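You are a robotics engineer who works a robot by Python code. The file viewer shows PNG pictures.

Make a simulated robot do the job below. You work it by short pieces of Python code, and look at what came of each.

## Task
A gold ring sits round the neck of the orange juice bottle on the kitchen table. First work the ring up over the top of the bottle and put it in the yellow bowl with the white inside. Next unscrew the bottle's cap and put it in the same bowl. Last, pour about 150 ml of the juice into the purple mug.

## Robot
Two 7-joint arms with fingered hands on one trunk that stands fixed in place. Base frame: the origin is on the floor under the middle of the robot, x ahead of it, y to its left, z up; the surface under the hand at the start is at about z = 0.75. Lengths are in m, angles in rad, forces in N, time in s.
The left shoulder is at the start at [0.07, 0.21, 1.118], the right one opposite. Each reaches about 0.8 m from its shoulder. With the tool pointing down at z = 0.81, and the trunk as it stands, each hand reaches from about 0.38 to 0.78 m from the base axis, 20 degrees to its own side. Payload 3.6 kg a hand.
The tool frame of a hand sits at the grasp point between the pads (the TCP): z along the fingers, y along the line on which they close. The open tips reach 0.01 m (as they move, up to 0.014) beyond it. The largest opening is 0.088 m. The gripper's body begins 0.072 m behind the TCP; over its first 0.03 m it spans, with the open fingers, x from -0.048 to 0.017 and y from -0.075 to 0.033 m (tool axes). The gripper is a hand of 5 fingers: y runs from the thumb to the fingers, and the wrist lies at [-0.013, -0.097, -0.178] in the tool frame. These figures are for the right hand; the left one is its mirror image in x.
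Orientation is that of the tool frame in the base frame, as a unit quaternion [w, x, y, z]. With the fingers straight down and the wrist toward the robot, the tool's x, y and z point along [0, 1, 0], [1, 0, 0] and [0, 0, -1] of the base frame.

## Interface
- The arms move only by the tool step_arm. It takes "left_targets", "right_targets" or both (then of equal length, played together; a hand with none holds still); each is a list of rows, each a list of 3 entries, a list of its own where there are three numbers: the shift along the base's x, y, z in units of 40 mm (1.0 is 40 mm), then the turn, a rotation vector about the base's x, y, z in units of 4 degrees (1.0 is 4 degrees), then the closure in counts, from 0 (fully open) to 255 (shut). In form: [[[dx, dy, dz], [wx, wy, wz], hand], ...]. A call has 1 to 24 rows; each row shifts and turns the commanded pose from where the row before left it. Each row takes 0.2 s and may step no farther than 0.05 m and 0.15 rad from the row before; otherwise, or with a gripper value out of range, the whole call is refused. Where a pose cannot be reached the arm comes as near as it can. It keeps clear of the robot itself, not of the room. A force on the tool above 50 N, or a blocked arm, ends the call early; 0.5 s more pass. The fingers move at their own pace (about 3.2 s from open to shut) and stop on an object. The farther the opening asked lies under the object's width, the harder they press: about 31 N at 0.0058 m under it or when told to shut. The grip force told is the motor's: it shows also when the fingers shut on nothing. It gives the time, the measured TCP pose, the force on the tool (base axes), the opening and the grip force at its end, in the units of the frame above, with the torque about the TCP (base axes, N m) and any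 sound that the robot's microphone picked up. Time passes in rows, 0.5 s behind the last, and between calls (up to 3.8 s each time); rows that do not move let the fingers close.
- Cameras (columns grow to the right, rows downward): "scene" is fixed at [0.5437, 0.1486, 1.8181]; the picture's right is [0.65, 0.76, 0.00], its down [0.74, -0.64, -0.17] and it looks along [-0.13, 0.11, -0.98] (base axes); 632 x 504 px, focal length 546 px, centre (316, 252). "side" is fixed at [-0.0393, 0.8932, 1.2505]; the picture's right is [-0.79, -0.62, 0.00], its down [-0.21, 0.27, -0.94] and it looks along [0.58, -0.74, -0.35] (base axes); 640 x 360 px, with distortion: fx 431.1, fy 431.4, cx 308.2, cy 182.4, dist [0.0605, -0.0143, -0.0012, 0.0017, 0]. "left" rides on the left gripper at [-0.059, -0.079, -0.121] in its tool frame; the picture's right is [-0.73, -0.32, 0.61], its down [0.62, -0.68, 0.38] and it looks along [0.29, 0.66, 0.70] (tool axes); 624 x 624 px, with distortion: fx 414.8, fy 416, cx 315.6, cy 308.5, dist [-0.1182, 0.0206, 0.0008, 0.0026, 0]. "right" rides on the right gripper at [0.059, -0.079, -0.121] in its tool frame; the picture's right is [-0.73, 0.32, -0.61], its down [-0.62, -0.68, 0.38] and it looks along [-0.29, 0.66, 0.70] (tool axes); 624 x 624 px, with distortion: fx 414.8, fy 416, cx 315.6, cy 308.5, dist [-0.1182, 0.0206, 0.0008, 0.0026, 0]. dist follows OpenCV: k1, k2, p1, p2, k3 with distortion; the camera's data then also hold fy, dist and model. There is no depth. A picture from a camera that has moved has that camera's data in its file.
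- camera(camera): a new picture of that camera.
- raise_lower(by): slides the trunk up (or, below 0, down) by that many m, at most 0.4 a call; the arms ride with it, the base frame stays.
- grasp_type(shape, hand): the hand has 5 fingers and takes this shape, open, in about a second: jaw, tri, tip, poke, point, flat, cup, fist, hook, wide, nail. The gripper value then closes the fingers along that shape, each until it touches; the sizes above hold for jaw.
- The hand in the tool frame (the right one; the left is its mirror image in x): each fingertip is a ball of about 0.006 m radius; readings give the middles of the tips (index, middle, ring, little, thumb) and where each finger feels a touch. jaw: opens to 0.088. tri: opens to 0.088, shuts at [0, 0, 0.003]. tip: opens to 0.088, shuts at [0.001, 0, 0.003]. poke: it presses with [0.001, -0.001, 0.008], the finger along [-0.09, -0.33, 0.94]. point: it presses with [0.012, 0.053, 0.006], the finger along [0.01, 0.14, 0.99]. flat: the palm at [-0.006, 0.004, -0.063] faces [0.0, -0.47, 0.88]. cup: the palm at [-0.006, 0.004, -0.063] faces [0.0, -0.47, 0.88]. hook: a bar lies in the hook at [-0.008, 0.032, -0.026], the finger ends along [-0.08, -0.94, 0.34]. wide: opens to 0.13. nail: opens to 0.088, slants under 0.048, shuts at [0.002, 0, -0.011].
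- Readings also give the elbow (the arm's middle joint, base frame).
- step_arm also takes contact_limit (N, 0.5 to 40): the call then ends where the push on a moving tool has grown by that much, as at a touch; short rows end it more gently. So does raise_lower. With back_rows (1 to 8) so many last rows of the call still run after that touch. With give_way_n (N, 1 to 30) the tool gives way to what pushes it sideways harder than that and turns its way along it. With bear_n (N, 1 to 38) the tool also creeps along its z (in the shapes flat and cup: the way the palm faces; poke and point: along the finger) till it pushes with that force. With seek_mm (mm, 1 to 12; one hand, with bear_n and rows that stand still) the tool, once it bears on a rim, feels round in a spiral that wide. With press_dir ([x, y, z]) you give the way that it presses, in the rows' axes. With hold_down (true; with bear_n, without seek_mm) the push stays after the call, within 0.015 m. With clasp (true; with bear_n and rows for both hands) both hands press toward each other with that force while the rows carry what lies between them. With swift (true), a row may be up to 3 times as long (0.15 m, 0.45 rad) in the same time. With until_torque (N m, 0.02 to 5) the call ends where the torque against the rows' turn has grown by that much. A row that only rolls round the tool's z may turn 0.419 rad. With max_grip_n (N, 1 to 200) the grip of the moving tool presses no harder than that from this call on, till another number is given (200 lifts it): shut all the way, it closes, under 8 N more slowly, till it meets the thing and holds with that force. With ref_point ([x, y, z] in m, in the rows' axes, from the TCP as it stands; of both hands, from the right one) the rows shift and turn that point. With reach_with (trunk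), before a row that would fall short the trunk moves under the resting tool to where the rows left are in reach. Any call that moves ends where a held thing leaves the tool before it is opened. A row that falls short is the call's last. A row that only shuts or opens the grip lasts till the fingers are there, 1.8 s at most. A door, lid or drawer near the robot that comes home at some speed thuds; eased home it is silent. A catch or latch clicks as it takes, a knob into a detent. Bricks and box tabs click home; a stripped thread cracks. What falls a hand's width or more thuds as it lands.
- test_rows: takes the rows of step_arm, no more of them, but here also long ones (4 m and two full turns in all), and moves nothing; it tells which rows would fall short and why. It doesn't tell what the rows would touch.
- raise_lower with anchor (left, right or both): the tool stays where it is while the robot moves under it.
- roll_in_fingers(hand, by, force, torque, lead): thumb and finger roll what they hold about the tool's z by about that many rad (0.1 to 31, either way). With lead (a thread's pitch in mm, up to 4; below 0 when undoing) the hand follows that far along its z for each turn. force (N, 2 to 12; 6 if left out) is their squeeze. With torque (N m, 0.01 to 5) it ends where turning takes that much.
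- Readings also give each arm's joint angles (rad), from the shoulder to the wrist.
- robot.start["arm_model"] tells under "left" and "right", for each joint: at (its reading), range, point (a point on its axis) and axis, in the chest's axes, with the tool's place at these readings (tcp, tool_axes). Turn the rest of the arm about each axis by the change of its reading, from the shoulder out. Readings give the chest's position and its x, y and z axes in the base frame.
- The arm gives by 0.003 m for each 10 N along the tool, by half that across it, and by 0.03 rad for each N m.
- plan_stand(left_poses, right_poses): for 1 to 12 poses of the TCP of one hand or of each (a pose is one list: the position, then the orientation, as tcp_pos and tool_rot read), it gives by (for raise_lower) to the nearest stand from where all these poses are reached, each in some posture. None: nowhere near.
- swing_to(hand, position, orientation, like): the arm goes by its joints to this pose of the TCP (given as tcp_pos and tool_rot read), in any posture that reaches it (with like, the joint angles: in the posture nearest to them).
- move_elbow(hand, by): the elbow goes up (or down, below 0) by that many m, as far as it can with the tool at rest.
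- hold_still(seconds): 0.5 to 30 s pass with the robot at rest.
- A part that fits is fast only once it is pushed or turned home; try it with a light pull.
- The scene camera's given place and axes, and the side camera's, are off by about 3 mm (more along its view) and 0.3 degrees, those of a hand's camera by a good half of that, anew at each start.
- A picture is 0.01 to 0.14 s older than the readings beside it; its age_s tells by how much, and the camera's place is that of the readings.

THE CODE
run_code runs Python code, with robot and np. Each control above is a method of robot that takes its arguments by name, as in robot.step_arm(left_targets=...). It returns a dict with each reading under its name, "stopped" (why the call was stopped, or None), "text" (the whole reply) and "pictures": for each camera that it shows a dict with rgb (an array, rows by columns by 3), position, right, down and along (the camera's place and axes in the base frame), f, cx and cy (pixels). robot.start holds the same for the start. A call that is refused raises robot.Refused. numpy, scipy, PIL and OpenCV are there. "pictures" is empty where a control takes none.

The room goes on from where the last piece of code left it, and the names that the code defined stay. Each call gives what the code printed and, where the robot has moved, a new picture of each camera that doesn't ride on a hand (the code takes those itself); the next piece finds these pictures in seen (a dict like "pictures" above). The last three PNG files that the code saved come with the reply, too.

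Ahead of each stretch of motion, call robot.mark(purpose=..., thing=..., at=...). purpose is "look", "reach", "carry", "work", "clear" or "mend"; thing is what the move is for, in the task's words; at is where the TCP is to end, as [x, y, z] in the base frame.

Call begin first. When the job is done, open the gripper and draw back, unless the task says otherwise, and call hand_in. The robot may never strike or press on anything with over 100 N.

Request:
begin()

```text
The code runs in /workdir/runs/start0.
time: 0.0
left_tcp_pos: [0.3692, 0.431, 1.1952]
left_tool_rot: [0.0, 0.706, 0.708, 0.0]
left_wrist_force: [-0.8, 0.7, 1.0]
left_torque: [0.02, 0.01, -0.01]
left_opening: 0.0877
left_gripper_force: 0.0
left_shape: jaw
left_fingertips: [[-0.0042, 0.048, 0.0021], [0.0096, 0.0501, 0.0029], [0.0235, 0.0499, 0.0002], [0.0366, 0.048, -0.0161], [0.0001, -0.0499, 0.0014]]
left_joint angles: [0.648, 2.005, -0.066, 1.888, 1.967, -1.381, 0.267]
left_elbow: [0.015, 0.4902, 1.2395]
right_tcp_pos: [0.507, 0.0723, 1.1657]
right_tool_rot: [0.0, 0.707, 0.707, 0.0]
right_wrist_force: [-0.1, 0.6, 0.9]
right_torque: [0.02, 0.01, 0.02]
right_opening: 0.088
right_gripper_force: 0.0
right_shape: jaw
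right_fingertips: [[0.0053, 0.0491, 0.0013], [-0.0086, 0.0497, 0.0029], [-0.0229, 0.0496, 0.001], [-0.0365, 0.0474, -0.0156], [0.0004, -0.0503, 0.001]]
right_joint angles: [2.302, 0.112, -1.752, 1.452, -1.466, 1.41, -1.815]
right_elbow: [0.3045, -0.2134, 1.3191]
trunk travel left (down, up): [-0.654, 0.286]
chest position: [0.0022, 0.0025, 1.1177]
chest axes: [[1.0, 0.0004, -0.0019], [-0.0004, 1.0, -0.0017], [0.0019, 0.0017, 1.0]]
at 0 s; pictures: scene, side
```

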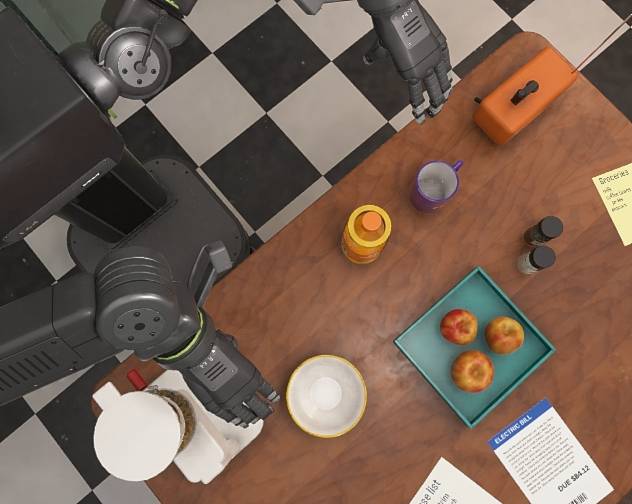

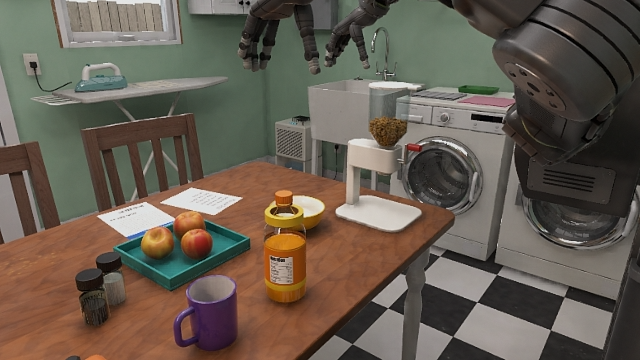

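```python
import numpy as np, cv2, json
from PIL import Image
st=robot.start
print(st.keys())
print(json.dumps(st['arm_model'],default=lambda x: np.array(x).tolist()))
P={}
for c in ['scene','side','left','right']:
    r=robot.camera(camera=c)
    P[c]=r['pictures'][c]
    print(c,{k:v for k,v in P[c].items() if k!='rgb'})
def crop(p,box,s,name):
    im=Image.fromarray(p['rgb'] if isinstance(p,dict) else p).crop(box)
    im=im.resize((im.width*s,im.height*s),Image.BICUBIC); im.save(name)
crop(P['scene'],(320,140,480,280),6,'a.png')
crop(P['side'],(160,170,350,360),5,'b.png')
Image.fromarray(np.hstack([P['left']['rgb'],P['right']['rgb']])).save('c.png')
```

```text
dict_keys(['stopped', 'text', 'time', 'left_tcp_pos', 'left_tool_rot', 'left_wrist_force', 'left_torque', 'left_opening', 'left_gripper_force', 'left_shape', 'left_fingertips', 'left_joint angles', 'left_elbow', 'right_tcp_pos', 'right_tool_rot', 'right_wrist_force', 'right_torque', 'right_opening', 'right_gripper_force', 'right_shape', 'right_fingertips', 'right_joint angles', 'right_elbow', 'trunk travel left (down, up)', 'chest position', 'chest axes', 'pictures', 'arm_model'])
{"left": {"at": [0.64682, 2.00608, -0.0658, 1.8888, 1.96786, -1.38108, 0.26686], "range": [[-1.15192, 2.96706], [-0.40143, 2.56563], [-2.56563, 2.56563], [0.03491, 2.51327], [-2.86234, 2.86234], [-1.41372, 1.41372], [-3.00197, 3.00197]], "point": [[0.0679, 0.1404, 0.0005], [0.0679, 0.2083, 0.0006], [0.0444, 0.2917, 0.0317], [0.0139, 0.4871, 0.1204], [0.0955, 0.4884, 0.1741], [0.2676, 0.4373, 0.2576], [0.3008, 0.4375, 0.2138]], "axis": [[0.0, -1.0, -0.0017], [0.7969, -0.001, 0.6042], [0.2547, -0.9062, -0.3376], [0.4942, 0.4221, -0.76], [-0.8691, 0.2579, -0.422], [-0.2076, -0.9647, -0.1619], [-0.6048, -0.0035, 0.7964]], "slides": [false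, false, false, false, false, false, false], "tcp": [0.3651, 0.4254, 0.0801], "tool_axes": [[-0.0024, 1.0, 0.0026], [1.0, 0.0024, 0.0037], [0.0037, 0.0026, -1.0]]}, "right": {"at": [2.30209, 0.11083, -1.75161, 1.45281, -1.46573, 1.41023, -1.81532], "range": [[-1.15192, 2.96706], [-0.40143, 2.56563], [-2.56563, 2.56563], [0.03491, 2.51327], [-2.86234, 2.86234], [-1.41372, 1.41372], [-3.00197, 3.00197]], "point": [[0.0679, -0.1443, 0.0], [0.0679, -0.2122, -0.0001], [0.1359, -0.2225, 0.0611], [0.3003, -0.2181, 0.2022], [0.3477, -0.1354, 0.2234], [0.4045, 0.0543, 0.2273], [0.4377, 0.0544, 0.1834]], "axis": [[0.0, -1.0, -0.0017], [0.6692, 0.0013, -0.7431], [0.7385, -0.1118, 0.6649], [-0.6435, 0.1775, 0.7446], [0.2868, 0.9578, 0.0196], [-0.7733, 0.2435, -0.5855], [0.6041, 0.0023, -0.7969]], "slides": [false, false, false, false, false, false, false], "tcp": [0.5019, 0.0674, 0.0498], "tool_axes": [[-0.0003, 1.0, 0.0027], [1.0, 0.0003, 0.0029], [0.0029, 0.0027, -1.0]]}}
scene {'position': array([0.5437, 0.1486, 1.8181]), 'right': array([0.654 , 0.7565, 0.    ]), 'down': array([ 0.745 , -0.6442, -0.1731]), 'along': array([-0.131 ,  0.1132, -0.9849]), 'f': 546.5, 'cx': 316.0, 'cy': 252.0, 'age_s': 0.091}
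side {'position': array([-0.0393,  0.8932,  1.2505]), 'right': array([-0.7865, -0.6176,  0.    ]), 'down': array([-0.2132,  0.2715, -0.9385]), 'along': array([ 0.5796, -0.7381, -0.3453]), 'f': 431.1, 'cx': 308.2, 'cy': 182.4, 'fy': 431.4, 'dist': array([ 0.0605, -0.0143, -0.0012,  0.0017,  0.    ]), 'model': 'radial', 'age_s': 0.078}
left {'position': array([0.2918, 0.3718, 1.3153]), 'right': array([-0.3197, -0.7278, -0.6066]), 'down': array([-0.6838,  0.6204, -0.3841]), 'along': array([ 0.6559,  0.2919, -0.696 ]), 'f': 414.8, 'cx': 315.6, 'cy': 308.5, 'fy': 416.0, 'dist': array([-0.1182,  0.0206,  0.0008,  0.0026,  0.    ]), 'model': 'radial', 'age_s': 0.034}
right {'position': array([0.4273, 0.1305, 1.2862]), 'right': array([ 0.3232, -0.7261,  0.6069]), 'down': array([-0.6816, -0.6235, -0.383 ]), 'along': array([ 0.6565, -0.2899, -0.6964]), 'f': 414.8, 'cx': 315.6, 'cy': 308.5, 'fy': 416.0, 'dist': array([-0.1182,  0.0206,  0.0008,  0.0026,  0.    ]), 'model': 'radial', 'age_s': 0.045}
at 0 s; pictures: a.png, b.png, c.png
```

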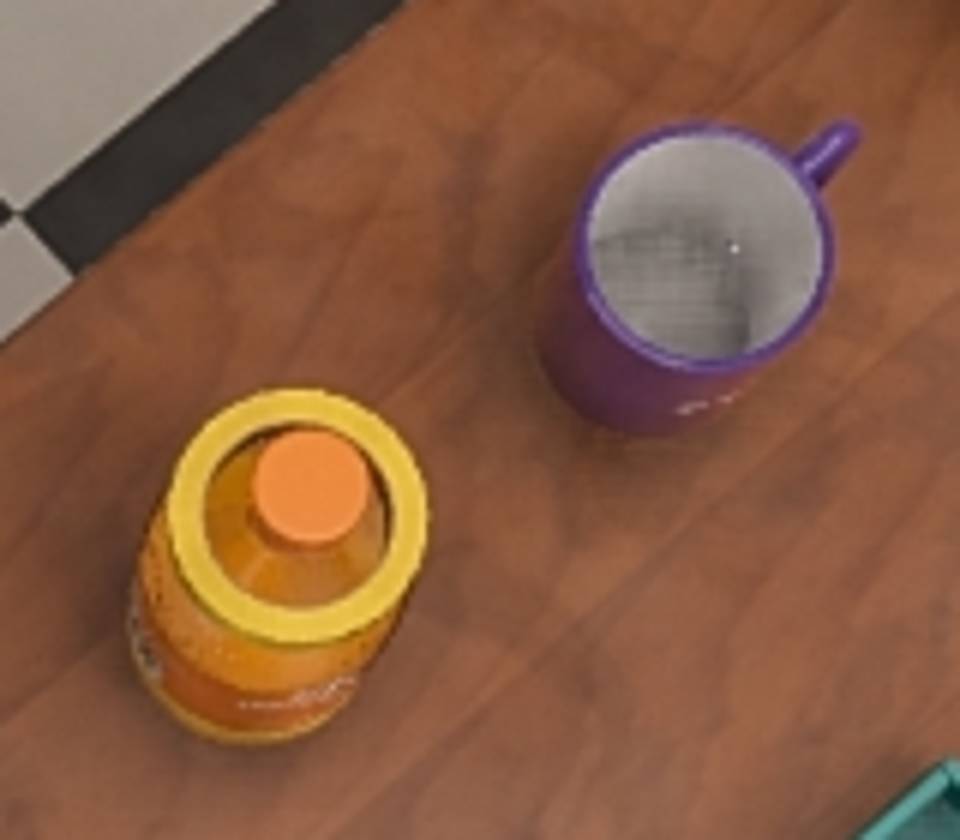

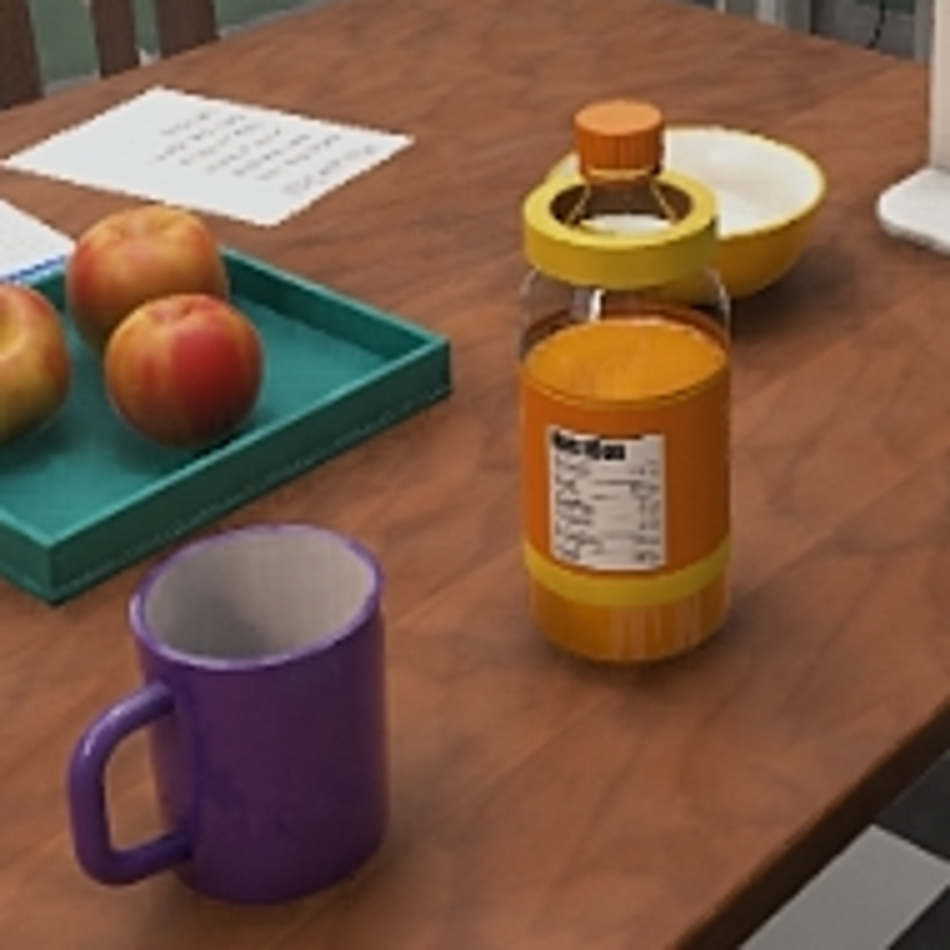

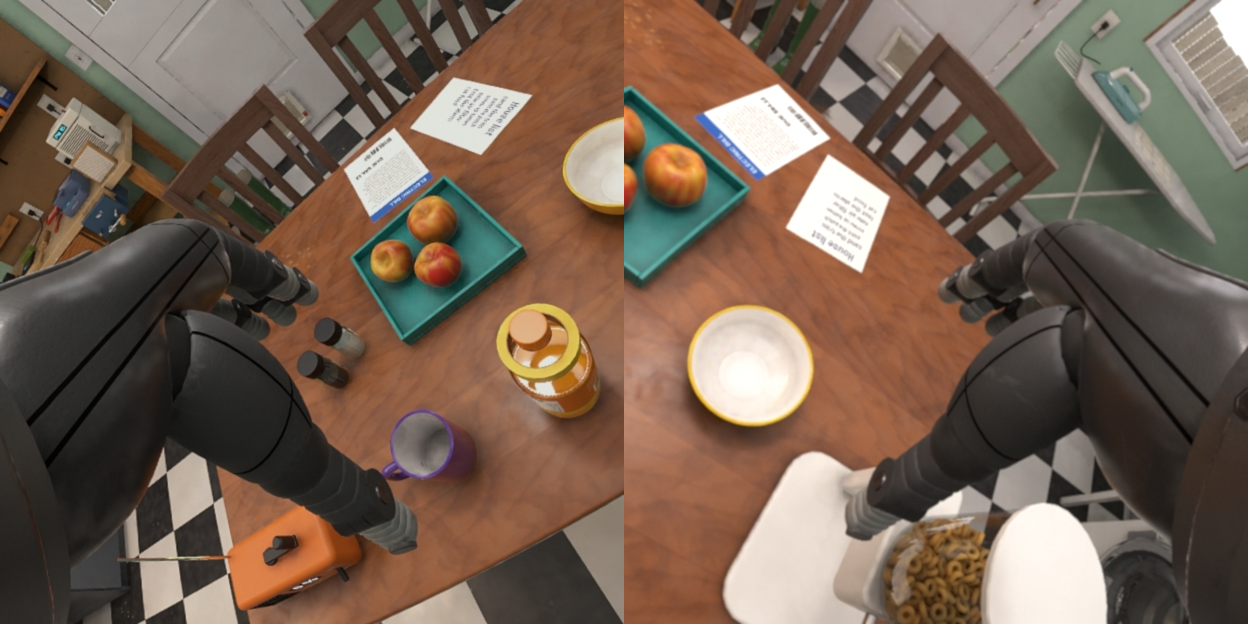

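```python
from scipy.spatial.transform import Rotation as Rot
def Kof(p):
    return np.array([[p['f'],0,p['cx']],[0,p.get('fy',p['f']),p['cy']],[0,0,1.]]), np.array(p.get('dist',np.zeros(5)),float)
def Rof(p):
    R=np.array([p['right'],p['down'],p['along']],float)
    u,s,vt=np.linalg.svd(R); return u@vt
def ray(p,u,v):
    K,d=Kof(p)
    x=cv2.undistortPointsIter(np.array([[[u,v]]],float),K,d,None,None,(cv2.TERM_CRITERIA_COUNT|cv2.TERM_CRITERIA_EPS,100,1e-9))[0,0]
    r=Rof(p).T@np.array([x[0],x[1],1.]); return np.array(p['position'],float), r/np.linalg.norm(r)
def proj(p,X):
    X=np.atleast_2d(np.array(X,float)); K,d=Kof(p)
    Xc=(X-p['position'])@Rof(p).T
    uv,_=cv2.projectPoints(Xc,np.zeros(3),np.zeros(3),K,d); return uv[:,0,:]
def tri(obs):
    A=np.zeros((3,3));b=np.zeros(3);rs=[]
    for p,u,v in obs:
        o,r=ray(p,u,v); M=np.eye(3)-np.outer(r,r); A+=M;b+=M@o; rs.append((o,M))
    X=np.linalg.solve(A,b)
    return X,[round(float(np.linalg.norm(M@(X-o))),4) for o,M in rs]
def onz(p,u,v,z):
    o,r=ray(p,u,v); return o+r*(z-o[2])/r[2]
np.set_printoptions(precision=4,suppress=True,linewidth=160)
crop(P['left'],(480,290,620,430),7,'a.png')
crop(P['left'],(370,390,490,510),7,'b.png')
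crop(P['side'],(250,180,330,310),8,'c.png')
```

```text
at 0 s; pictures: a.png, b.png, c.png
```

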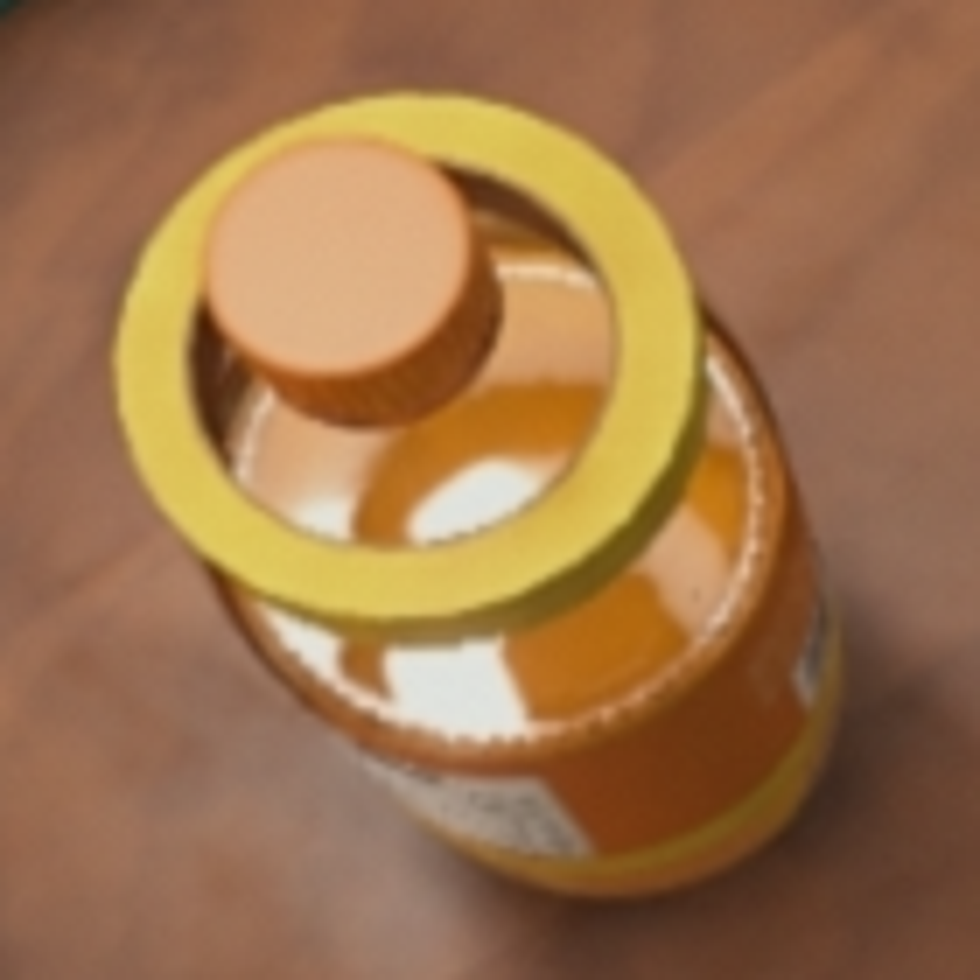

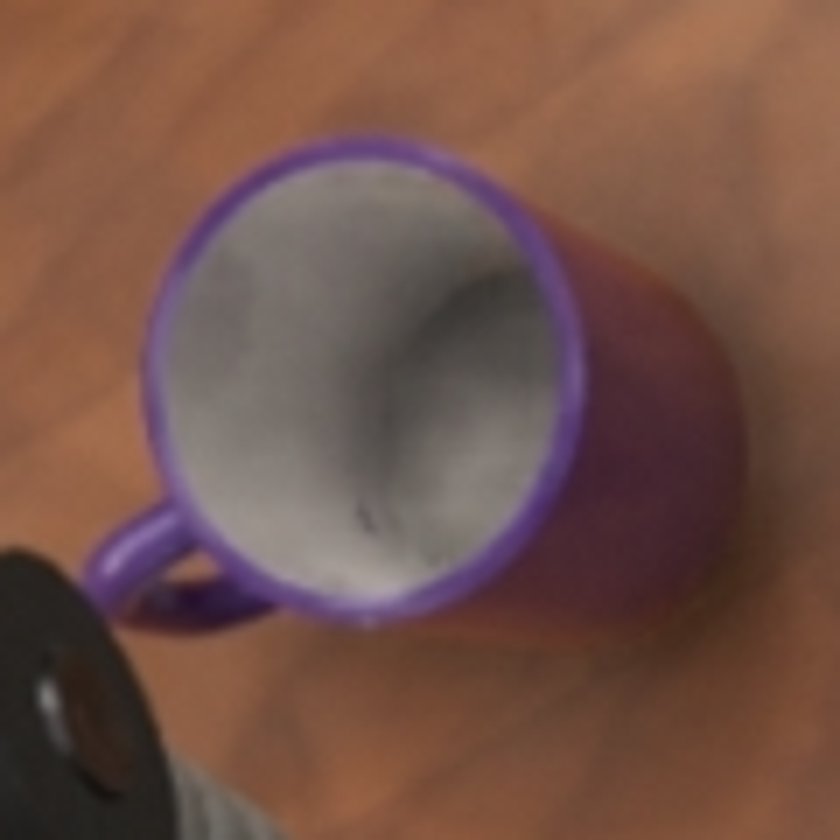

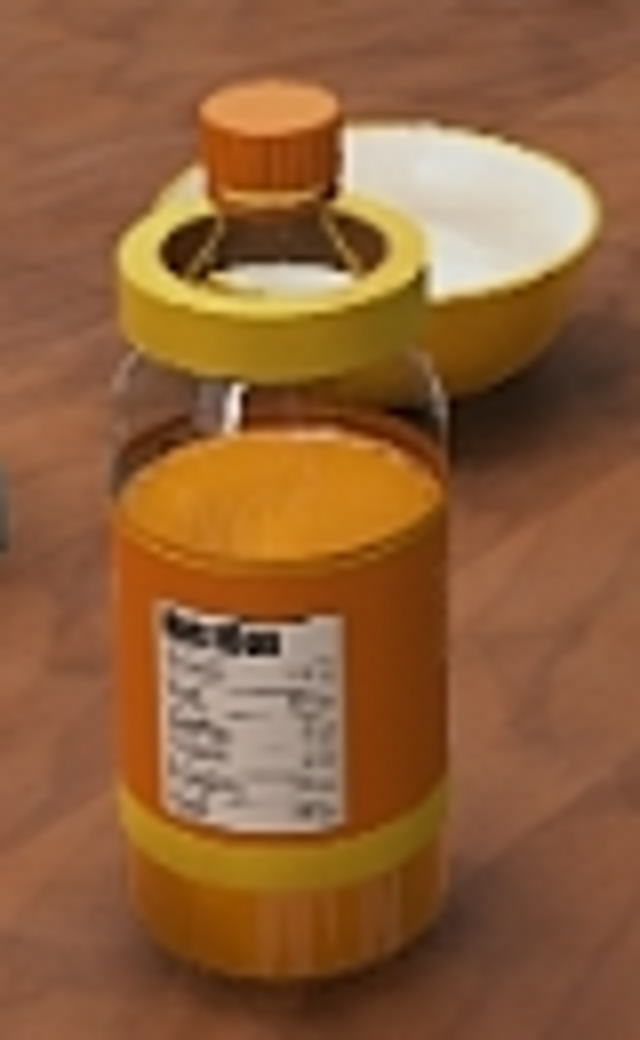

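```python
sc=lambda X,Y:(P['scene'],320+X/6,140+Y/6)
sd=lambda X,Y:(P['side'],250+X/8,180+Y/8)
sd5=lambda X,Y:(P['side'],160+X/5,170+Y/5)
lf=lambda X,Y:(P['left'],480+X/7,290+Y/7)
lm=lambda X,Y:(P['left'],370+X/7,390+Y/7)
for off in (0,-0.5):
    f=lambda L:[(p,u+off,v+off) for p,u,v in L]
    print(off)
    print('cap',tri(f([sc(311,486),sd(271,108),lf(339,254)])))
    print('ring',tri(f([sc(298,516),sd(274,251),lf(405,354)])))
    print('mug',tri(f([sc(706,248),sd5(257,597),lm(364,377)])))
    print('bowl',tri(f([(P['scene'],327,396),(P['right'],751-624,365),sd(376,210)])))
from scipy.optimize import least_squares
def circ(c,r,n=200):
    t=np.linspace(0,2*np.pi,n); return np.c_[c[0]+r*np.cos(t),c[1]+r*np.sin(t),np.full(n,c[2])]
def overlay(p,box,s,curves,name=None):
    im=Image.fromarray(p['rgb']).crop(box); im=np.array(im.resize((im.width*s,im.height*s),Image.BICUBIC))
    for C in curves:
        uv=(proj(p,C)-np.array(box[:2]))*s
        if len(uv)==1: cv2.circle(im,tuple(np.round(uv[0]).astype(int).tolist()),3,(0,255,0),-1)
        else: cv2.polylines(im,[np.round(uv).astype(np.int32)],False,(0,255,255),1)
    if name: Image.fromarray(im).save(name)
    return im
```

```text
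0
cap (array([0.4485, 0.3481, 0.9603]), [0.0016, 0.0027, 0.0015])
ring (array([0.4483, 0.3479, 0.9245]), [0.0019, 0.0025, 0.0014])
mug (array([0.4588, 0.5182, 0.8429]), [0.0021, 0.0022, 0.0017])
bowl (array([0.6171, 0.1098, 0.8091]), [0.0038, 0.004, 0.0036])
-0.5
cap (array([0.4484, 0.3482, 0.9615]), [0.0008, 0.0018, 0.0016])
ring (array([0.4482, 0.3481, 0.9257]), [0.001, 0.0016, 0.0014])
mug (array([0.4586, 0.5182, 0.8441]), [0.0011, 0.0014, 0.0014])
bowl (array([0.6166, 0.1105, 0.8108]), [0.0035, 0.0041, 0.0024])
at 0 s; pictures: none, as the robot has not moved
```

```python
def overlay(p,box,s,curves,name=None):
    im=Image.fromarray(p['rgb']).crop(box); im=np.array(im.resize((im.width*s,im.height*s),Image.BICUBIC))
    for C in curves:
        uv=(proj(p,C)+0.5-np.array(box[:2]))*s
        if len(uv)==1: cv2.circle(im,tuple(np.round(uv[0]).astype(int).tolist()),3,(0,255,0),-1)
        else: cv2.polylines(im,[np.round(uv).astype(np.int32)],False,(0,255,255),1)
    if name: Image.fromarray(im).save(name)
    return im
B=np.array([0.4483,0.3481]); M=np.array([0.4586,0.5182])
cv=[circ([*B,0.9613],0.0158),circ([*B,0.9445],0.0158),circ([*B,0.9255],0.0365),circ([*B,0.9255],0.0262),circ([*B,0.9075],0.0365),circ([*B,0.75],0.038),circ([*B,0.865],0.040),
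    circ([*M,0.844],0.040),circ([*M,0.75],0.039)]
overlay(P['side'],(160,170,350,360),5,cv,'a.png')
overlay(P['scene'],(320,140,480,280),6,cv,'b.png')
overlay(P['left'],(370,290,620,510),4,cv,'c.png')
```

```text
at 0 s; pictures: a.png, b.png, c.png
```

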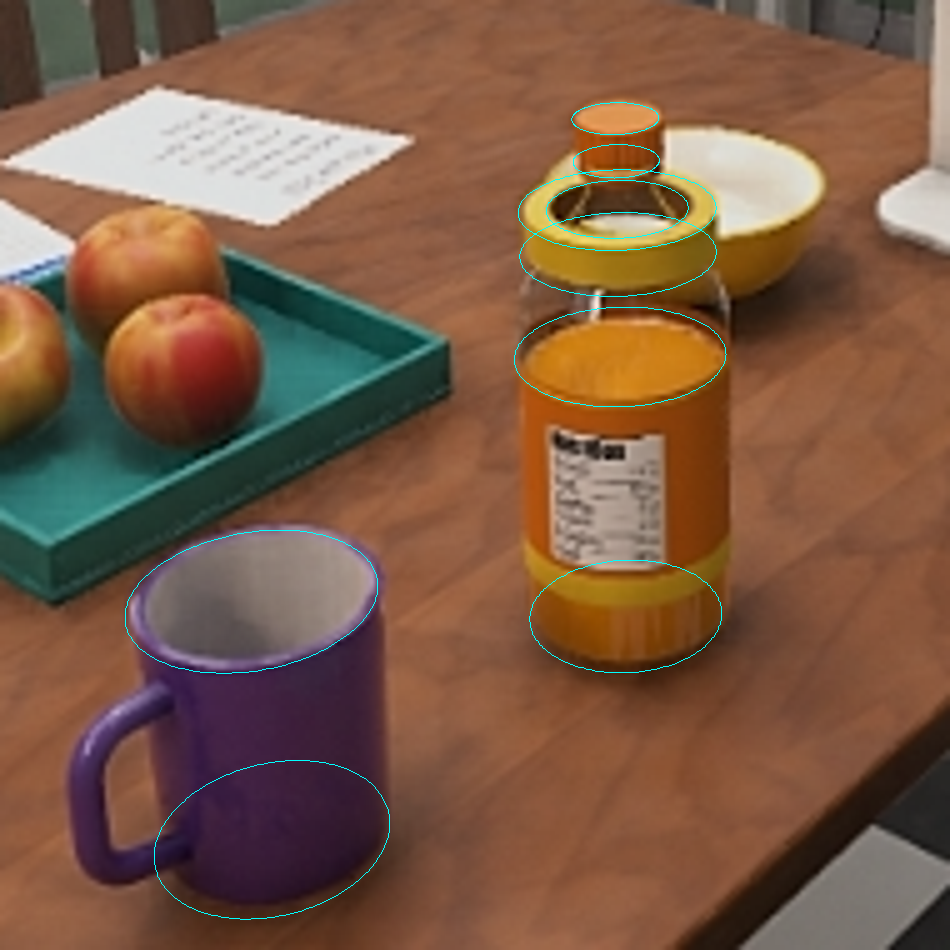

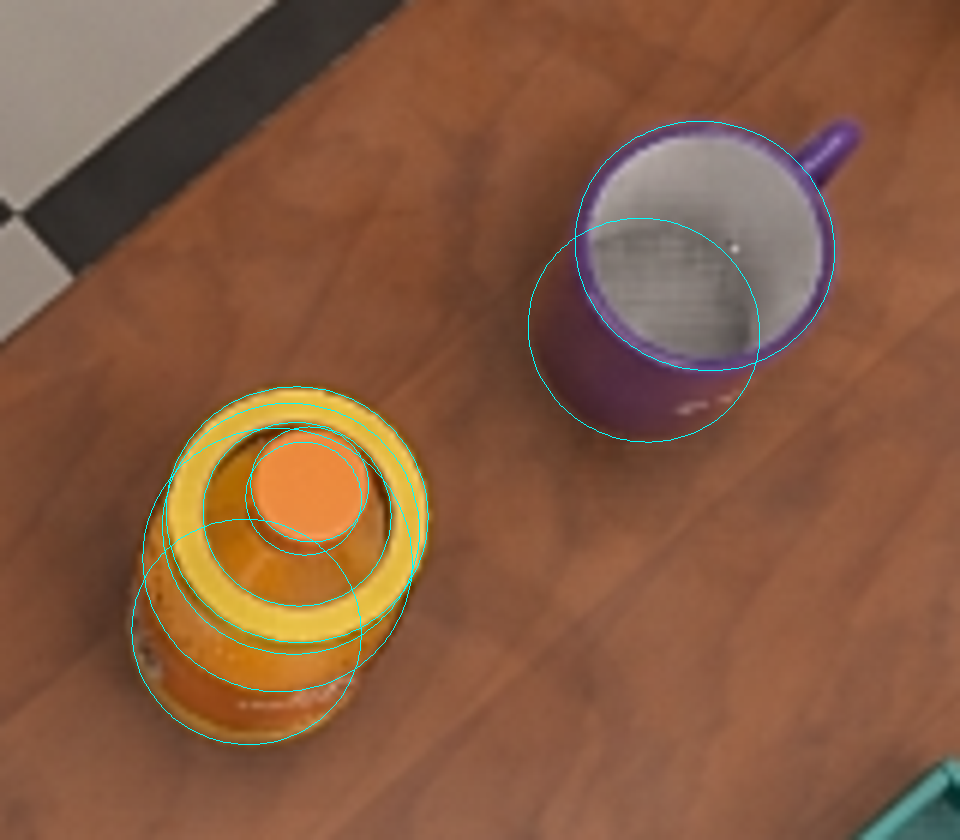

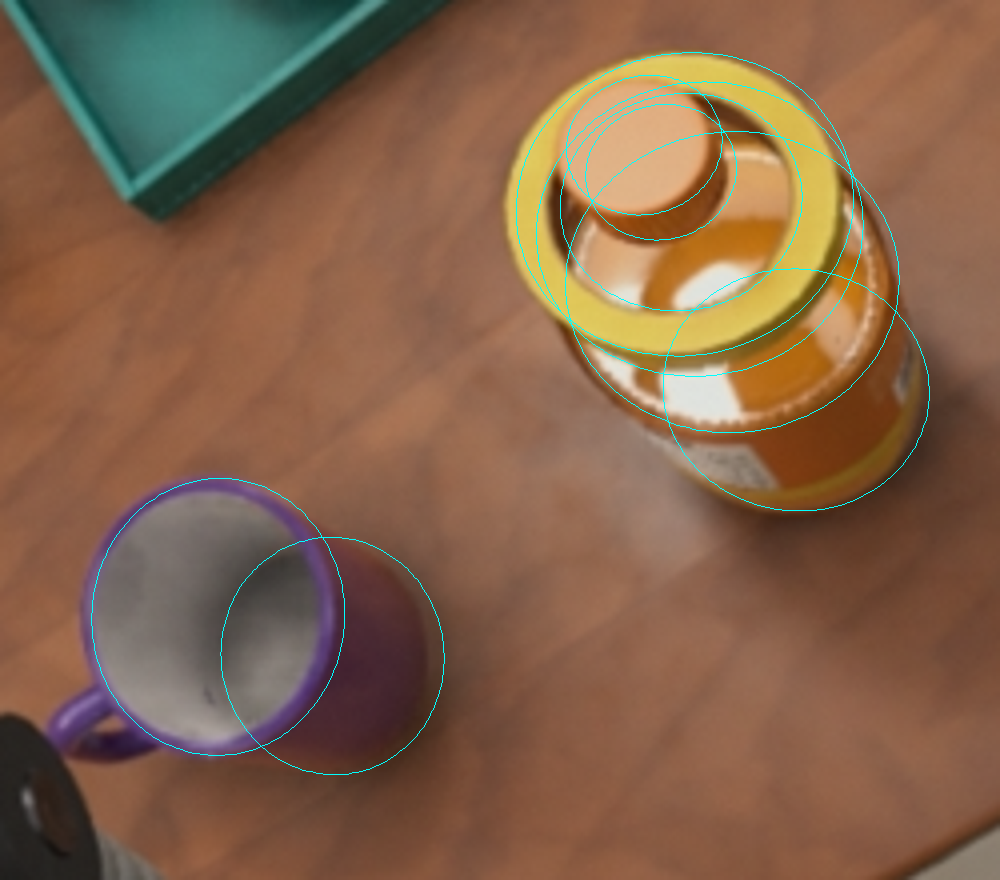

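```python
print('dispenser lid',tri([(P['scene'],138,436),(P['side'],396,86)]))
print('lid r',np.linalg.norm(onz(P['scene'],95,436,1.08)-onz(P['scene'],138,436,1.08)))
for uv in [(215,285),(330,183),(415,118),(520,32),(545,38),(632,125),(93,395),(160,504)]:
    print('table edge',uv,onz(P['scene'],*uv,0.75))
for uv in [(474,120),(500,143),(578,75),(548,46)]:
    print('radio',uv,onz(P['scene'],*uv,0.75),onz(P['scene'],*uv,0.85))
print('radio handle',tri([(P['scene'],527,90),(P['left'],280,548)]))
print('antenna base',tri([(P['scene'],573,72),(P['left'],232,558)]))
print('antenna tip',tri([(P['scene'],630,14),(P['left'],118,560)]))
for uv in [(395,343),(479,268),(555,349),(471,427)]:
    print('tray',uv,onz(P['scene'],*uv,0.775))
for uv in [(550,226),(543,257)]:
    print('shaker',uv,onz(P['scene'],*uv,0.84))
crop(P['scene'],(0,0,632,504),2,'a.png')
crop(P['side'],(0,0,640,360),2,'b.png')
AM=st['arm_model']
CH=np.array(st['chest position']); CA=np.array(st['chest axes'])
def fk(h,q,ch=None,full=False):
    m=AM[h]; R=np.eye(3); t=np.zeros(3); pts=[]; axs=[]
    ch=CH if ch is None else np.array(ch)
    for i in range(7):
        a=np.array(m['axis'][i],float); a/=np.linalg.norm(a); p=np.array(m['point'][i])
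        pts.append(R@p+t); axs.append(R@a)
        Ri=Rot.from_rotvec(a*(q[i]-m['at'][i])).as_matrix()
        t=R@(p-Ri@p)+t; R=R@Ri
    X=R@np.array(m['tcp'])+t; T=R@np.array(m['tool_axes']).T
    W=CA.T
    if full: return ch+W@X,W@T,ch+np.array(pts)@W.T,np.array(axs)@W.T
    return ch+W@X,W@T
for h in ('left','right'): print(fk(h,st[h+'_joint angles'],full=True)[:3],st[h+'_tcp_pos'])
```

```text
dispenser lid (array([ 0.472 , -0.0968,  1.1009]), [0.0088, 0.0088])
lid r 0.05567235030141101
table edge (215, 285) [0.3217 0.0783 0.75  ]
table edge (330, 183) [0.3127 0.3858 0.75  ]
table edge (415, 118) [0.3225 0.6112 0.75  ]
table edge (520, 32) [0.3257 0.9129 0.75  ]
table edge (545, 38) [0.3706 0.9434 0.75  ]
table edge (632, 125) [0.6274 0.9404 0.75  ]
table edge (93, 395) [ 0.3333 -0.2288  0.75  ]
table edge (160, 504) [ 0.5697 -0.2524  0.75  ]
radio (474, 120) [0.4057 0.7007 0.75  ] [0.4186 0.649  0.85  ]
radio (500, 143) [0.477  0.7065 0.75  ] [0.4832 0.6542 0.85  ]
radio (578, 75) [0.4762 0.9357 0.75  ] [0.4825 0.862  0.85  ]
radio (548, 46) [0.3879 0.9351 0.75  ] [0.4025 0.8614 0.85  ]
radio handle (array([0.4406, 0.7698, 0.8425]), [0.0017, 0.0017])
antenna base (array([0.4697, 0.8781, 0.8256]), [0.0008, 0.0008])
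antenna tip (array([0.4722, 0.8847, 1.0113]), [0.0012, 0.0012])
tray (395, 343) [0.6339 0.2672 0.775 ]
tray (479, 268) [0.6342 0.4857 0.775 ]
tray (555, 349) [0.8388 0.4872 0.775 ]
tray (471, 427) [0.8376 0.2704 0.775 ]
shaker (550, 226) [0.6575 0.617  0.84  ]
shaker (543, 257) [0.69   0.5665 0.84  ]
(array([0.3674, 0.4284, 1.1966]), array([[-0.0033,  1.    ,  0.0034],
       [ 1.    ,  0.0033,  0.0002],
       [ 0.0002,  0.0034, -1.    ]]), array([[0.07  , 0.1429, 1.1178],
       [0.07  , 0.2108, 1.1178],
       [0.0466, 0.2943, 1.1487],
       [0.0162, 0.49  , 1.2369],
       [0.0978, 0.4914, 1.2906],
       [0.27  , 0.4407, 1.3741],
       [0.3032, 0.4408, 1.3303]])) [0.3692, 0.431, 1.1952]
(array([0.5047, 0.0697, 1.1667]), array([[ 0.0012,  1.    ,  0.0013],
       [ 1.    , -0.0012,  0.0023],
       [ 0.0023,  0.0013, -1.    ]]), array([[ 0.0702, -0.1418,  1.1178],
       [ 0.0702, -0.2097,  1.1178],
       [ 0.1383, -0.2199,  1.1789],
       [ 0.303 , -0.2155,  1.3197],
       [ 0.3505, -0.1328,  1.3407],
       [ 0.4076,  0.0568,  1.3444],
       [ 0.4407,  0.0568,  1.3004]])) [0.507, 0.0723, 1.1657]
at 0 s; pictures: a.png, b.png
```

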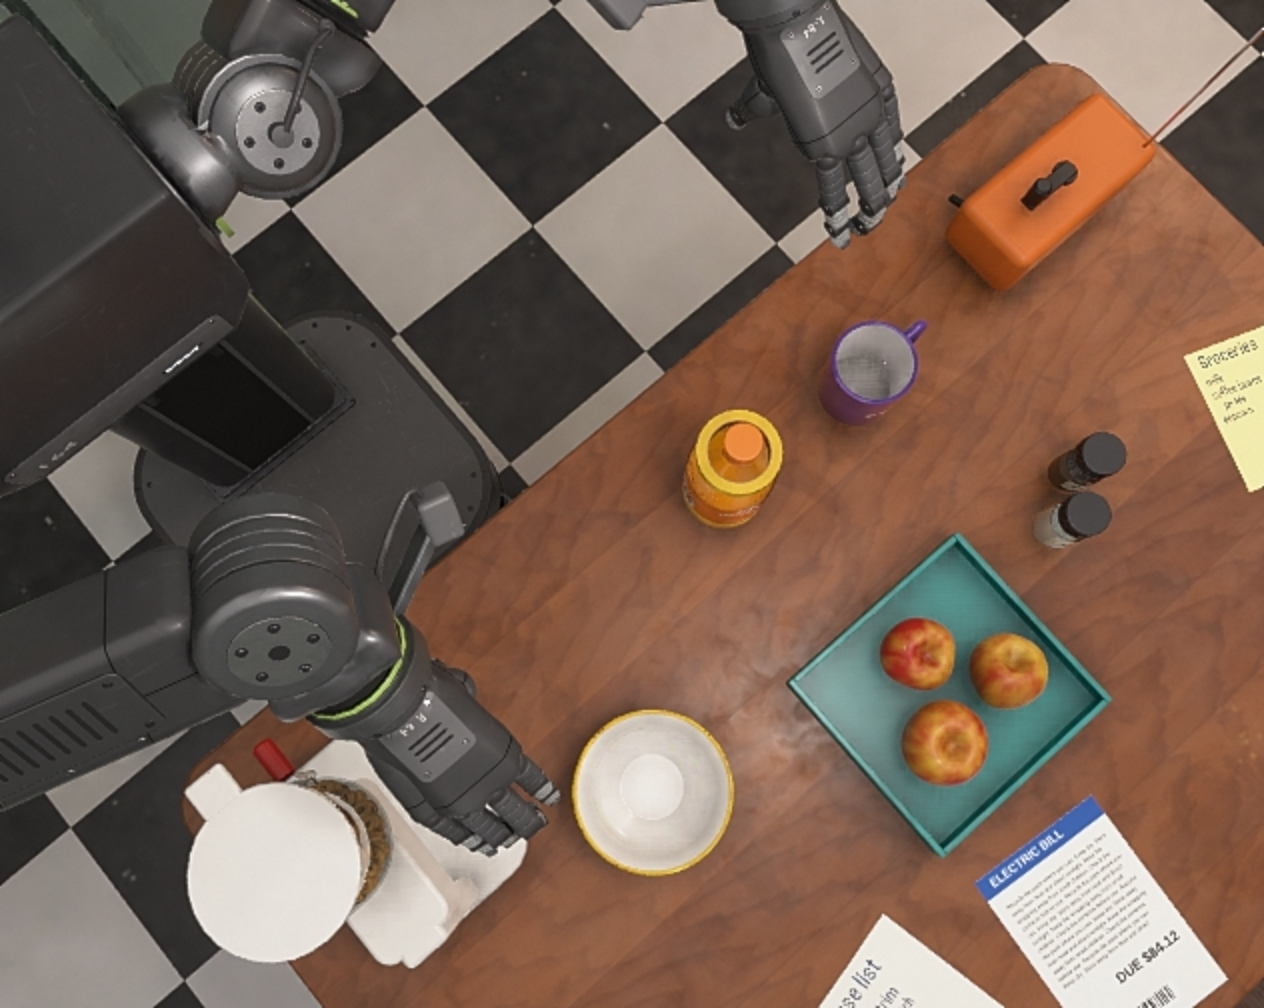

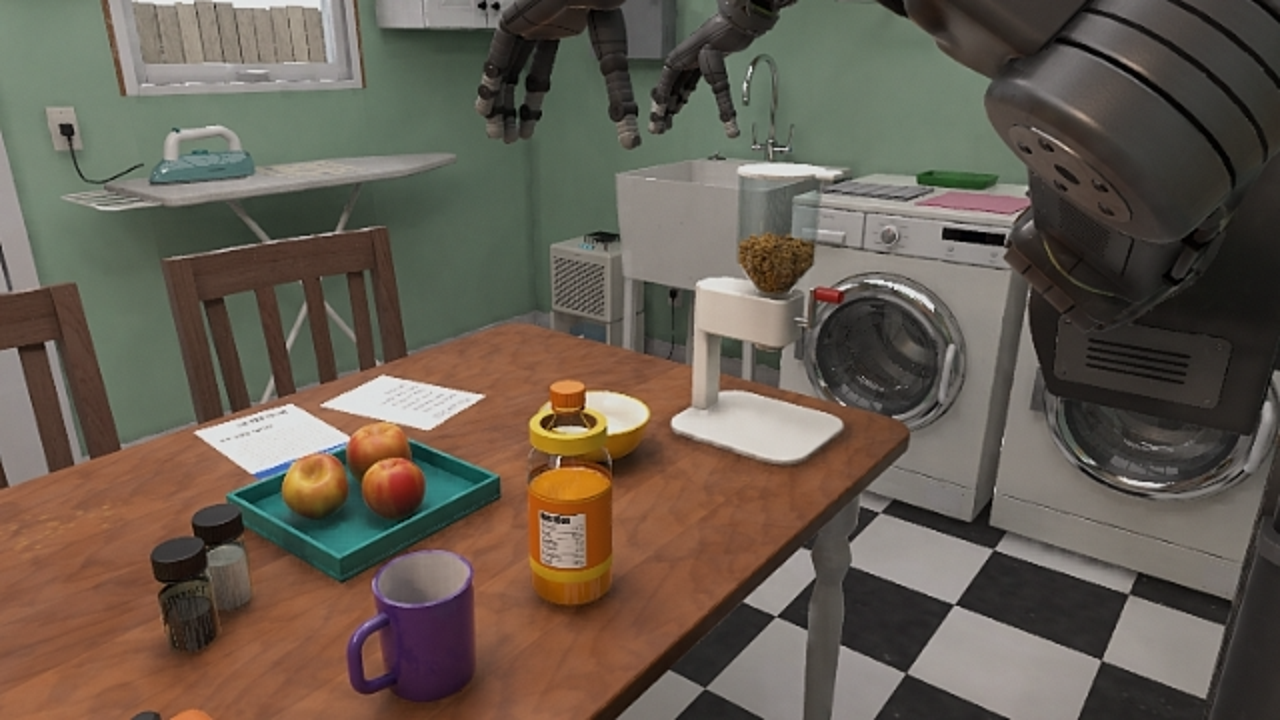

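```python
def q2R(q): return Rot.from_quat([q[1],q[2],q[3],q[0]]).as_matrix()
def R2q(R):
    q=Rot.from_matrix(R).as_quat(); return [float(q[3]),float(q[0]),float(q[1]),float(q[2])]
def Rz(d): return Rot.from_euler('z',d,degrees=True).as_matrix()
def Rax(a,d): a=np.array(a,float); return Rot.from_rotvec(a/np.linalg.norm(a)*np.radians(d)).as_matrix()
DOWN=np.array([[0,1,0],[1,0,0],[0,0,-1.]]).T
def row(p0,R0,p1,R1,g):
    return [((np.array(p1)-p0)/0.04).tolist(),(np.degrees(Rot.from_matrix(R1@R0.T).as_rotvec())/4).tolist(),int(g)]
def ik(h,p,R,q0,ch=None,w=1e-3):
    rg=np.array(AM[h]['range']); q0=np.clip(np.array(q0,float),rg[:,0]+1e-4,rg[:,1]-1e-4)
    def f(q):
        X,T=fk(h,q,ch); return np.r_[X-p,0.2*Rot.from_matrix(T@R.T).as_rotvec(),w*(q-q0)]
    s=least_squares(f,q0,bounds=(rg[:,0],rg[:,1]),max_nfev=60)
    return s.x,np.linalg.norm(s.fun[:6])
pR=np.array(st['right_tcp_pos']);RR=q2R(st['right_tool_rot'])
pL=np.array(st['left_tcp_pos']);RL=q2R(st['left_tool_rot'])
for yaw in (0,20,35,50,70):
    R1=Rz(yaw)@DOWN
    rows=[row(pR,RR,[*B,1.0],R1,0),row(np.r_[B,1.0],R1,[*B,0.918],R1,0)]
    r=robot.test_rows(right_targets=rows); print(yaw,r)
```

```text
0 {'stopped': None, 'text': "right hand would fall short: row 1, 2 (row 1: the arm would meet the robot's body; short by 0.159 m and 0.0 rad; no clear posture reaches the last pose from here; with reach_with the robot looks for a place from which the rows are in reach)\nright fingertips at the last pose, as now bent (base frame): [[0.495, 0.351, 0.916], [0.496, 0.337, 0.915], [0.496, 0.323, 0.918], [0.494, 0.31, 0.934], [0.396, 0.346, 0.917]]", 'right hand would fall short': "row 1, 2 (row 1: the arm would meet the robot's body; short by 0.159 m and 0.0 rad; no clear posture reaches the last pose from here; with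 reach_with the robot looks for a place from which the rows are in reach)", 'right fingertips at the last pose, as now bent (base frame)': [[0.495, 0.351, 0.916], [0.496, 0.337, 0.915], [0.496, 0.323, 0.918], [0.494, 0.31, 0.934], [0.396, 0.346, 0.917]], 'pictures': {}}
20 {'stopped': None, 'text': "right hand would fall short: row 1, 2 (row 1: the arm would meet the robot's body; short by 0.115 m and 0.122 rad; no clear posture reaches the last pose from here; it does with the tool turned by [0.489, 0.175, 0.0] rad about the base axes; with reach_with the robot looks for a place from which the rows are in reach)\nright fingertips at the last pose, as now bent (base frame): [[0.491, 0.367, 0.916], [0.496, 0.355, 0.915], [0.501, 0.341, 0.918], [0.504, 0.329, 0.934], [0.399, 0.329, 0.917]]", 'right hand would fall short': "row 1, 2 (row 1: the arm would meet the robot's body; short by 0.115 m and 0.122 rad; no clear posture reaches the last pose from here; it does with the tool turned by [0.489, 0.175, 0.0] rad about the base axes; with reach_with the robot looks for a place from which the rows are in reach)", 'right fingertips at the last pose, as now bent (base frame)': [[0.491, 0.367, 0.916], [0.496, 0.355, 0.915], [0.501, 0.341, 0.918], [0.504, 0.329, 0.934], [0.399, 0.329, 0.917]], 'pictures': {}}
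35 {'stopped': None, 'text': "right hand would fall short: row 1, 2 (row 1: the arm would meet the robot's body; short by 0.086 m and 0.157 rad; no clear posture reaches the last pose from here; it does with the tool turned by [0.436, 0.297, 0.0] rad about the base axes; with reach_with the robot looks for a place from which the rows are in reach)\nright fingertips at the last pose, as now bent (base frame): [[0.484, 0.378, 0.916], [0.492, 0.367, 0.915], [0.5, 0.356, 0.918], [0.506, 0.344, 0.934], [0.405, 0.317, 0.917]]", 'right hand would fall short': "row 1, 2 (row 1: the arm would meet the robot's body; short by 0.086 m and 0.157 rad; no clear posture reaches the last pose from here; it does with the tool turned by [0.436, 0.297, 0.0] rad about the base axes; with reach_with the robot looks for a place from which the rows are in reach)", 'right fingertips at the last pose, as now bent (base frame)': [[0.484, 0.378, 0.916], [0.492, 0.367, 0.915], [0.5, 0.356, 0.918], [0.506, 0.344, 0.934], [0.405, 0.317, 0.917]], 'pictures': {}}
50 {'stopped': None, 'text': 'right hand would fall short: row 1, 2 (row 1: joint 2 at its end (1 is at the shoulder); short by 0.057 m and 0.157 rad; no clear posture reaches the last pose from here; it does with the tool turned by [0.262, 0.017, 0.0] rad about the base axes; with reach_with the robot looks for a place from which the rows are in reach)\nright fingertips at the last pose, as now bent (base frame): [[0.474, 0.387, 0.916], [0.485, 0.379, 0.915], [0.496, 0.37, 0.918], [0.505, 0.36, 0.934], [0.414, 0.308, 0.917]]', 'right hand would fall short': 'row 1, 2 (row 1: joint 2 at its end (1 is at the shoulder); short by 0.057 m and 0.157 rad; no clear posture reaches the last pose from here; it does with the tool turned by [0.262, 0.017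, 0.0] rad about the base axes; with reach_with the robot looks for a place from which the rows are in reach)', 'right fingertips at the last pose, as now bent (base frame)': [[0.474, 0.387, 0.916], [0.485, 0.379, 0.915], [0.496, 0.37, 0.918], [0.505, 0.36, 0.934], [0.414, 0.308, 0.917]], 'pictures': {}}
70 {'stopped': None, 'text': 'right hand would fall short: row 1, 2 (row 1: joint 2 at its end (1 is at the shoulder); short by 0.044 m and 0.175 rad; no clear posture reaches the last pose from here; it does with the tool turned by [0.244, -0.087, 0.0] rad about the base axes; with reach_with the robot looks for a place from which the rows are in reach)\nright fingertips at the last pose, as now bent (base frame): [[0.458, 0.394, 0.916], [0.472, 0.39, 0.915], [0.485, 0.385, 0.918], [0.497, 0.379, 0.934], [0.429, 0.299, 0.917]]', 'right hand would fall short': 'row 1, 2 (row 1: joint 2 at its end (1 is at the shoulder); short by 0.044 m and 0.175 rad; no clear posture reaches the last pose from here; it does with the tool turned by [0.244, -0.087, 0.0] rad about the base axes; with reach_with the robot looks for a place from which the rows are in reach)', 'right fingertips at the last pose, as now bent (base frame)': [[0.458, 0.394, 0.916], [0.472, 0.39, 0.915], [0.485, 0.385, 0.918], [0.497, 0.379, 0.934], [0.429, 0.299, 0.917]], 'pictures': {}}
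at 0 s; pictures: scene, side
```

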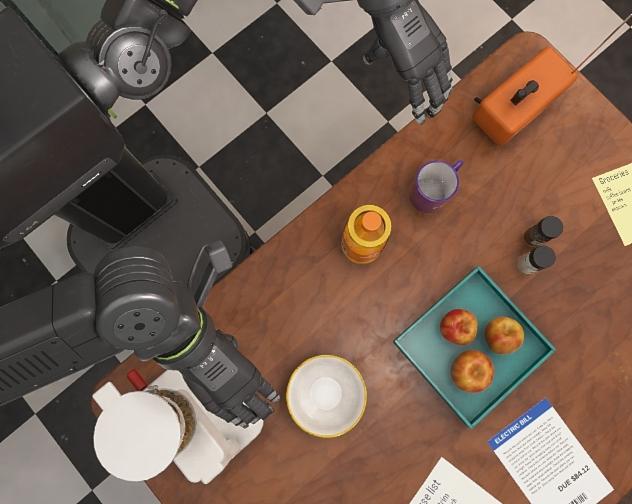

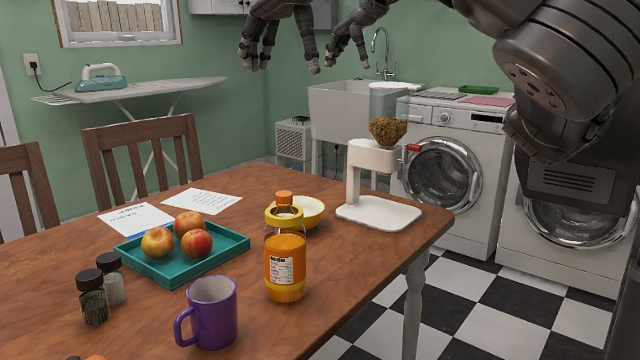

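```python
def stand(l=None,r=None):
    kw={}
    if l: kw['left_poses']=[[*map(float,p),*R2q(R)] for p,R in l]
    if r: kw['right_poses']=[[*map(float,p),*R2q(R)] for p,R in r]
    x=robot.plan_stand(**kw); return x['text']
SIDE_R=np.array([[0,0,1],[0,-1,0],[1,0,0.]]).T  # right: x up, z forward
SIDE_L=np.array([[0,0,-1],[0,1,0],[1,0,0.]]).T
print(np.linalg.det(SIDE_R),np.linalg.det(SIDE_L))
for yaw in (60,75,90,105,120):
    R=Rz(yaw)@SIDE_R
    print('R side',yaw,stand(r=[(np.r_[B,0.83]+0.01*R[:,2],R)]))
for xy in [(0.45,0.25),(0.45,0.2),(0.42,0.2),(0.45,0.15),(0.5,0.22),(0.40,0.15)]:
    print(xy,[ (yaw,stand(r=[(np.r_[xy,0.952],Rz(yaw)@DOWN)])) for yaw in (0,20,40,60,80,100,120)])
```

```text
1.0 1.0
R side 60 by: None
R side 75 by: -0.3
R side 90 by: -0.3
R side 105 by: -0.3
R side 120 by: -0.3
(0.45, 0.25) [(0, 'by: None'), (20, 'by: 0.0'), (40, 'by: 0.0'), (60, 'by: 0.0'), (80, 'by: 0.0'), (100, 'by: 0.0'), (120, 'by: None')]
(0.45, 0.2) [(0, 'by: 0.0'), (20, 'by: 0.0'), (40, 'by: 0.0'), (60, 'by: 0.0'), (80, 'by: 0.0'), (100, 'by: 0.0'), (120, 'by: 0.0')]
(0.42, 0.2) [(0, 'by: 0.0'), (20, 'by: 0.0'), (40, 'by: 0.0'), (60, 'by: 0.0'), (80, 'by: 0.0'), (100, 'by: 0.0'), (120, 'by: 0.0')]
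(0.45, 0.15) [(0, 'by: 0.0'), (20, 'by: 0.0'), (40, 'by: 0.0'), (60, 'by: 0.0'), (80, 'by: 0.0'), (100, 'by: 0.0'), (120, 'by: 0.0')]
(0.5, 0.22) [(0, 'by: 0.0'), (20, 'by: 0.0'), (40, 'by: 0.0'), (60, 'by: 0.0'), (80, 'by: 0.0'), (100, 'by: 0.0'), (120, 'by: None')]
(0.4, 0.15) [(0, 'by: 0.0'), (20, 'by: 0.0'), (40, 'by: 0.0'), (60, 'by: 0.0'), (80, 'by: 0.0'), (100, 'by: 0.0'), (120, 'by: 0.0')]
at 0 s; pictures: scene, side
```

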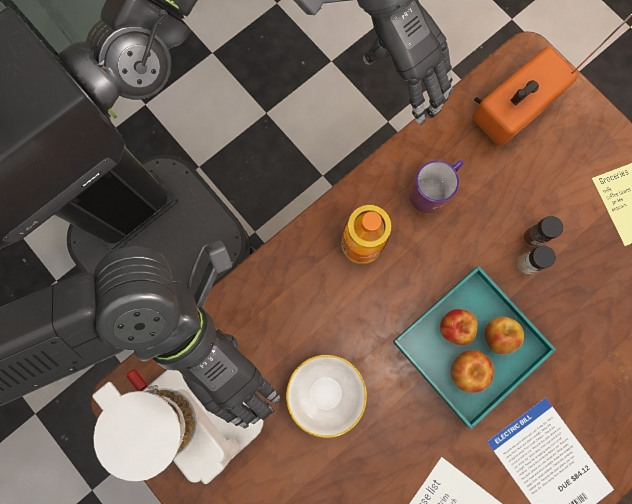

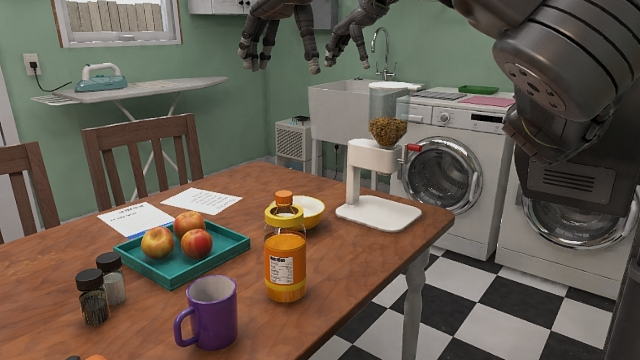

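```python
W,e=tri([(P['scene'],326.5,395.5),(P['right'],750.5-624,364.5)]);print(W,e)
D=np.array([0.472,-0.0968,1.10])
cv=[circ([0.616,0.110,0.81],0.074),circ([0.616,0.110,0.755],0.031),circ([0.616,0.110,0.78],0.063),circ(D,0.056)]
a=overlay(P['side'],(260,70,440,250),5,cv,'a.png')
b=overlay(P['scene'],(80,340,380,504),4,cv,'b.png')
c=overlay(P['right'],(40,290,500,624),2,cv,'c.png')
```

```text
[0.6199 0.111  0.8005] [0.0032, 0.0032]
at 0 s; pictures: a.png, b.png, c.png
```

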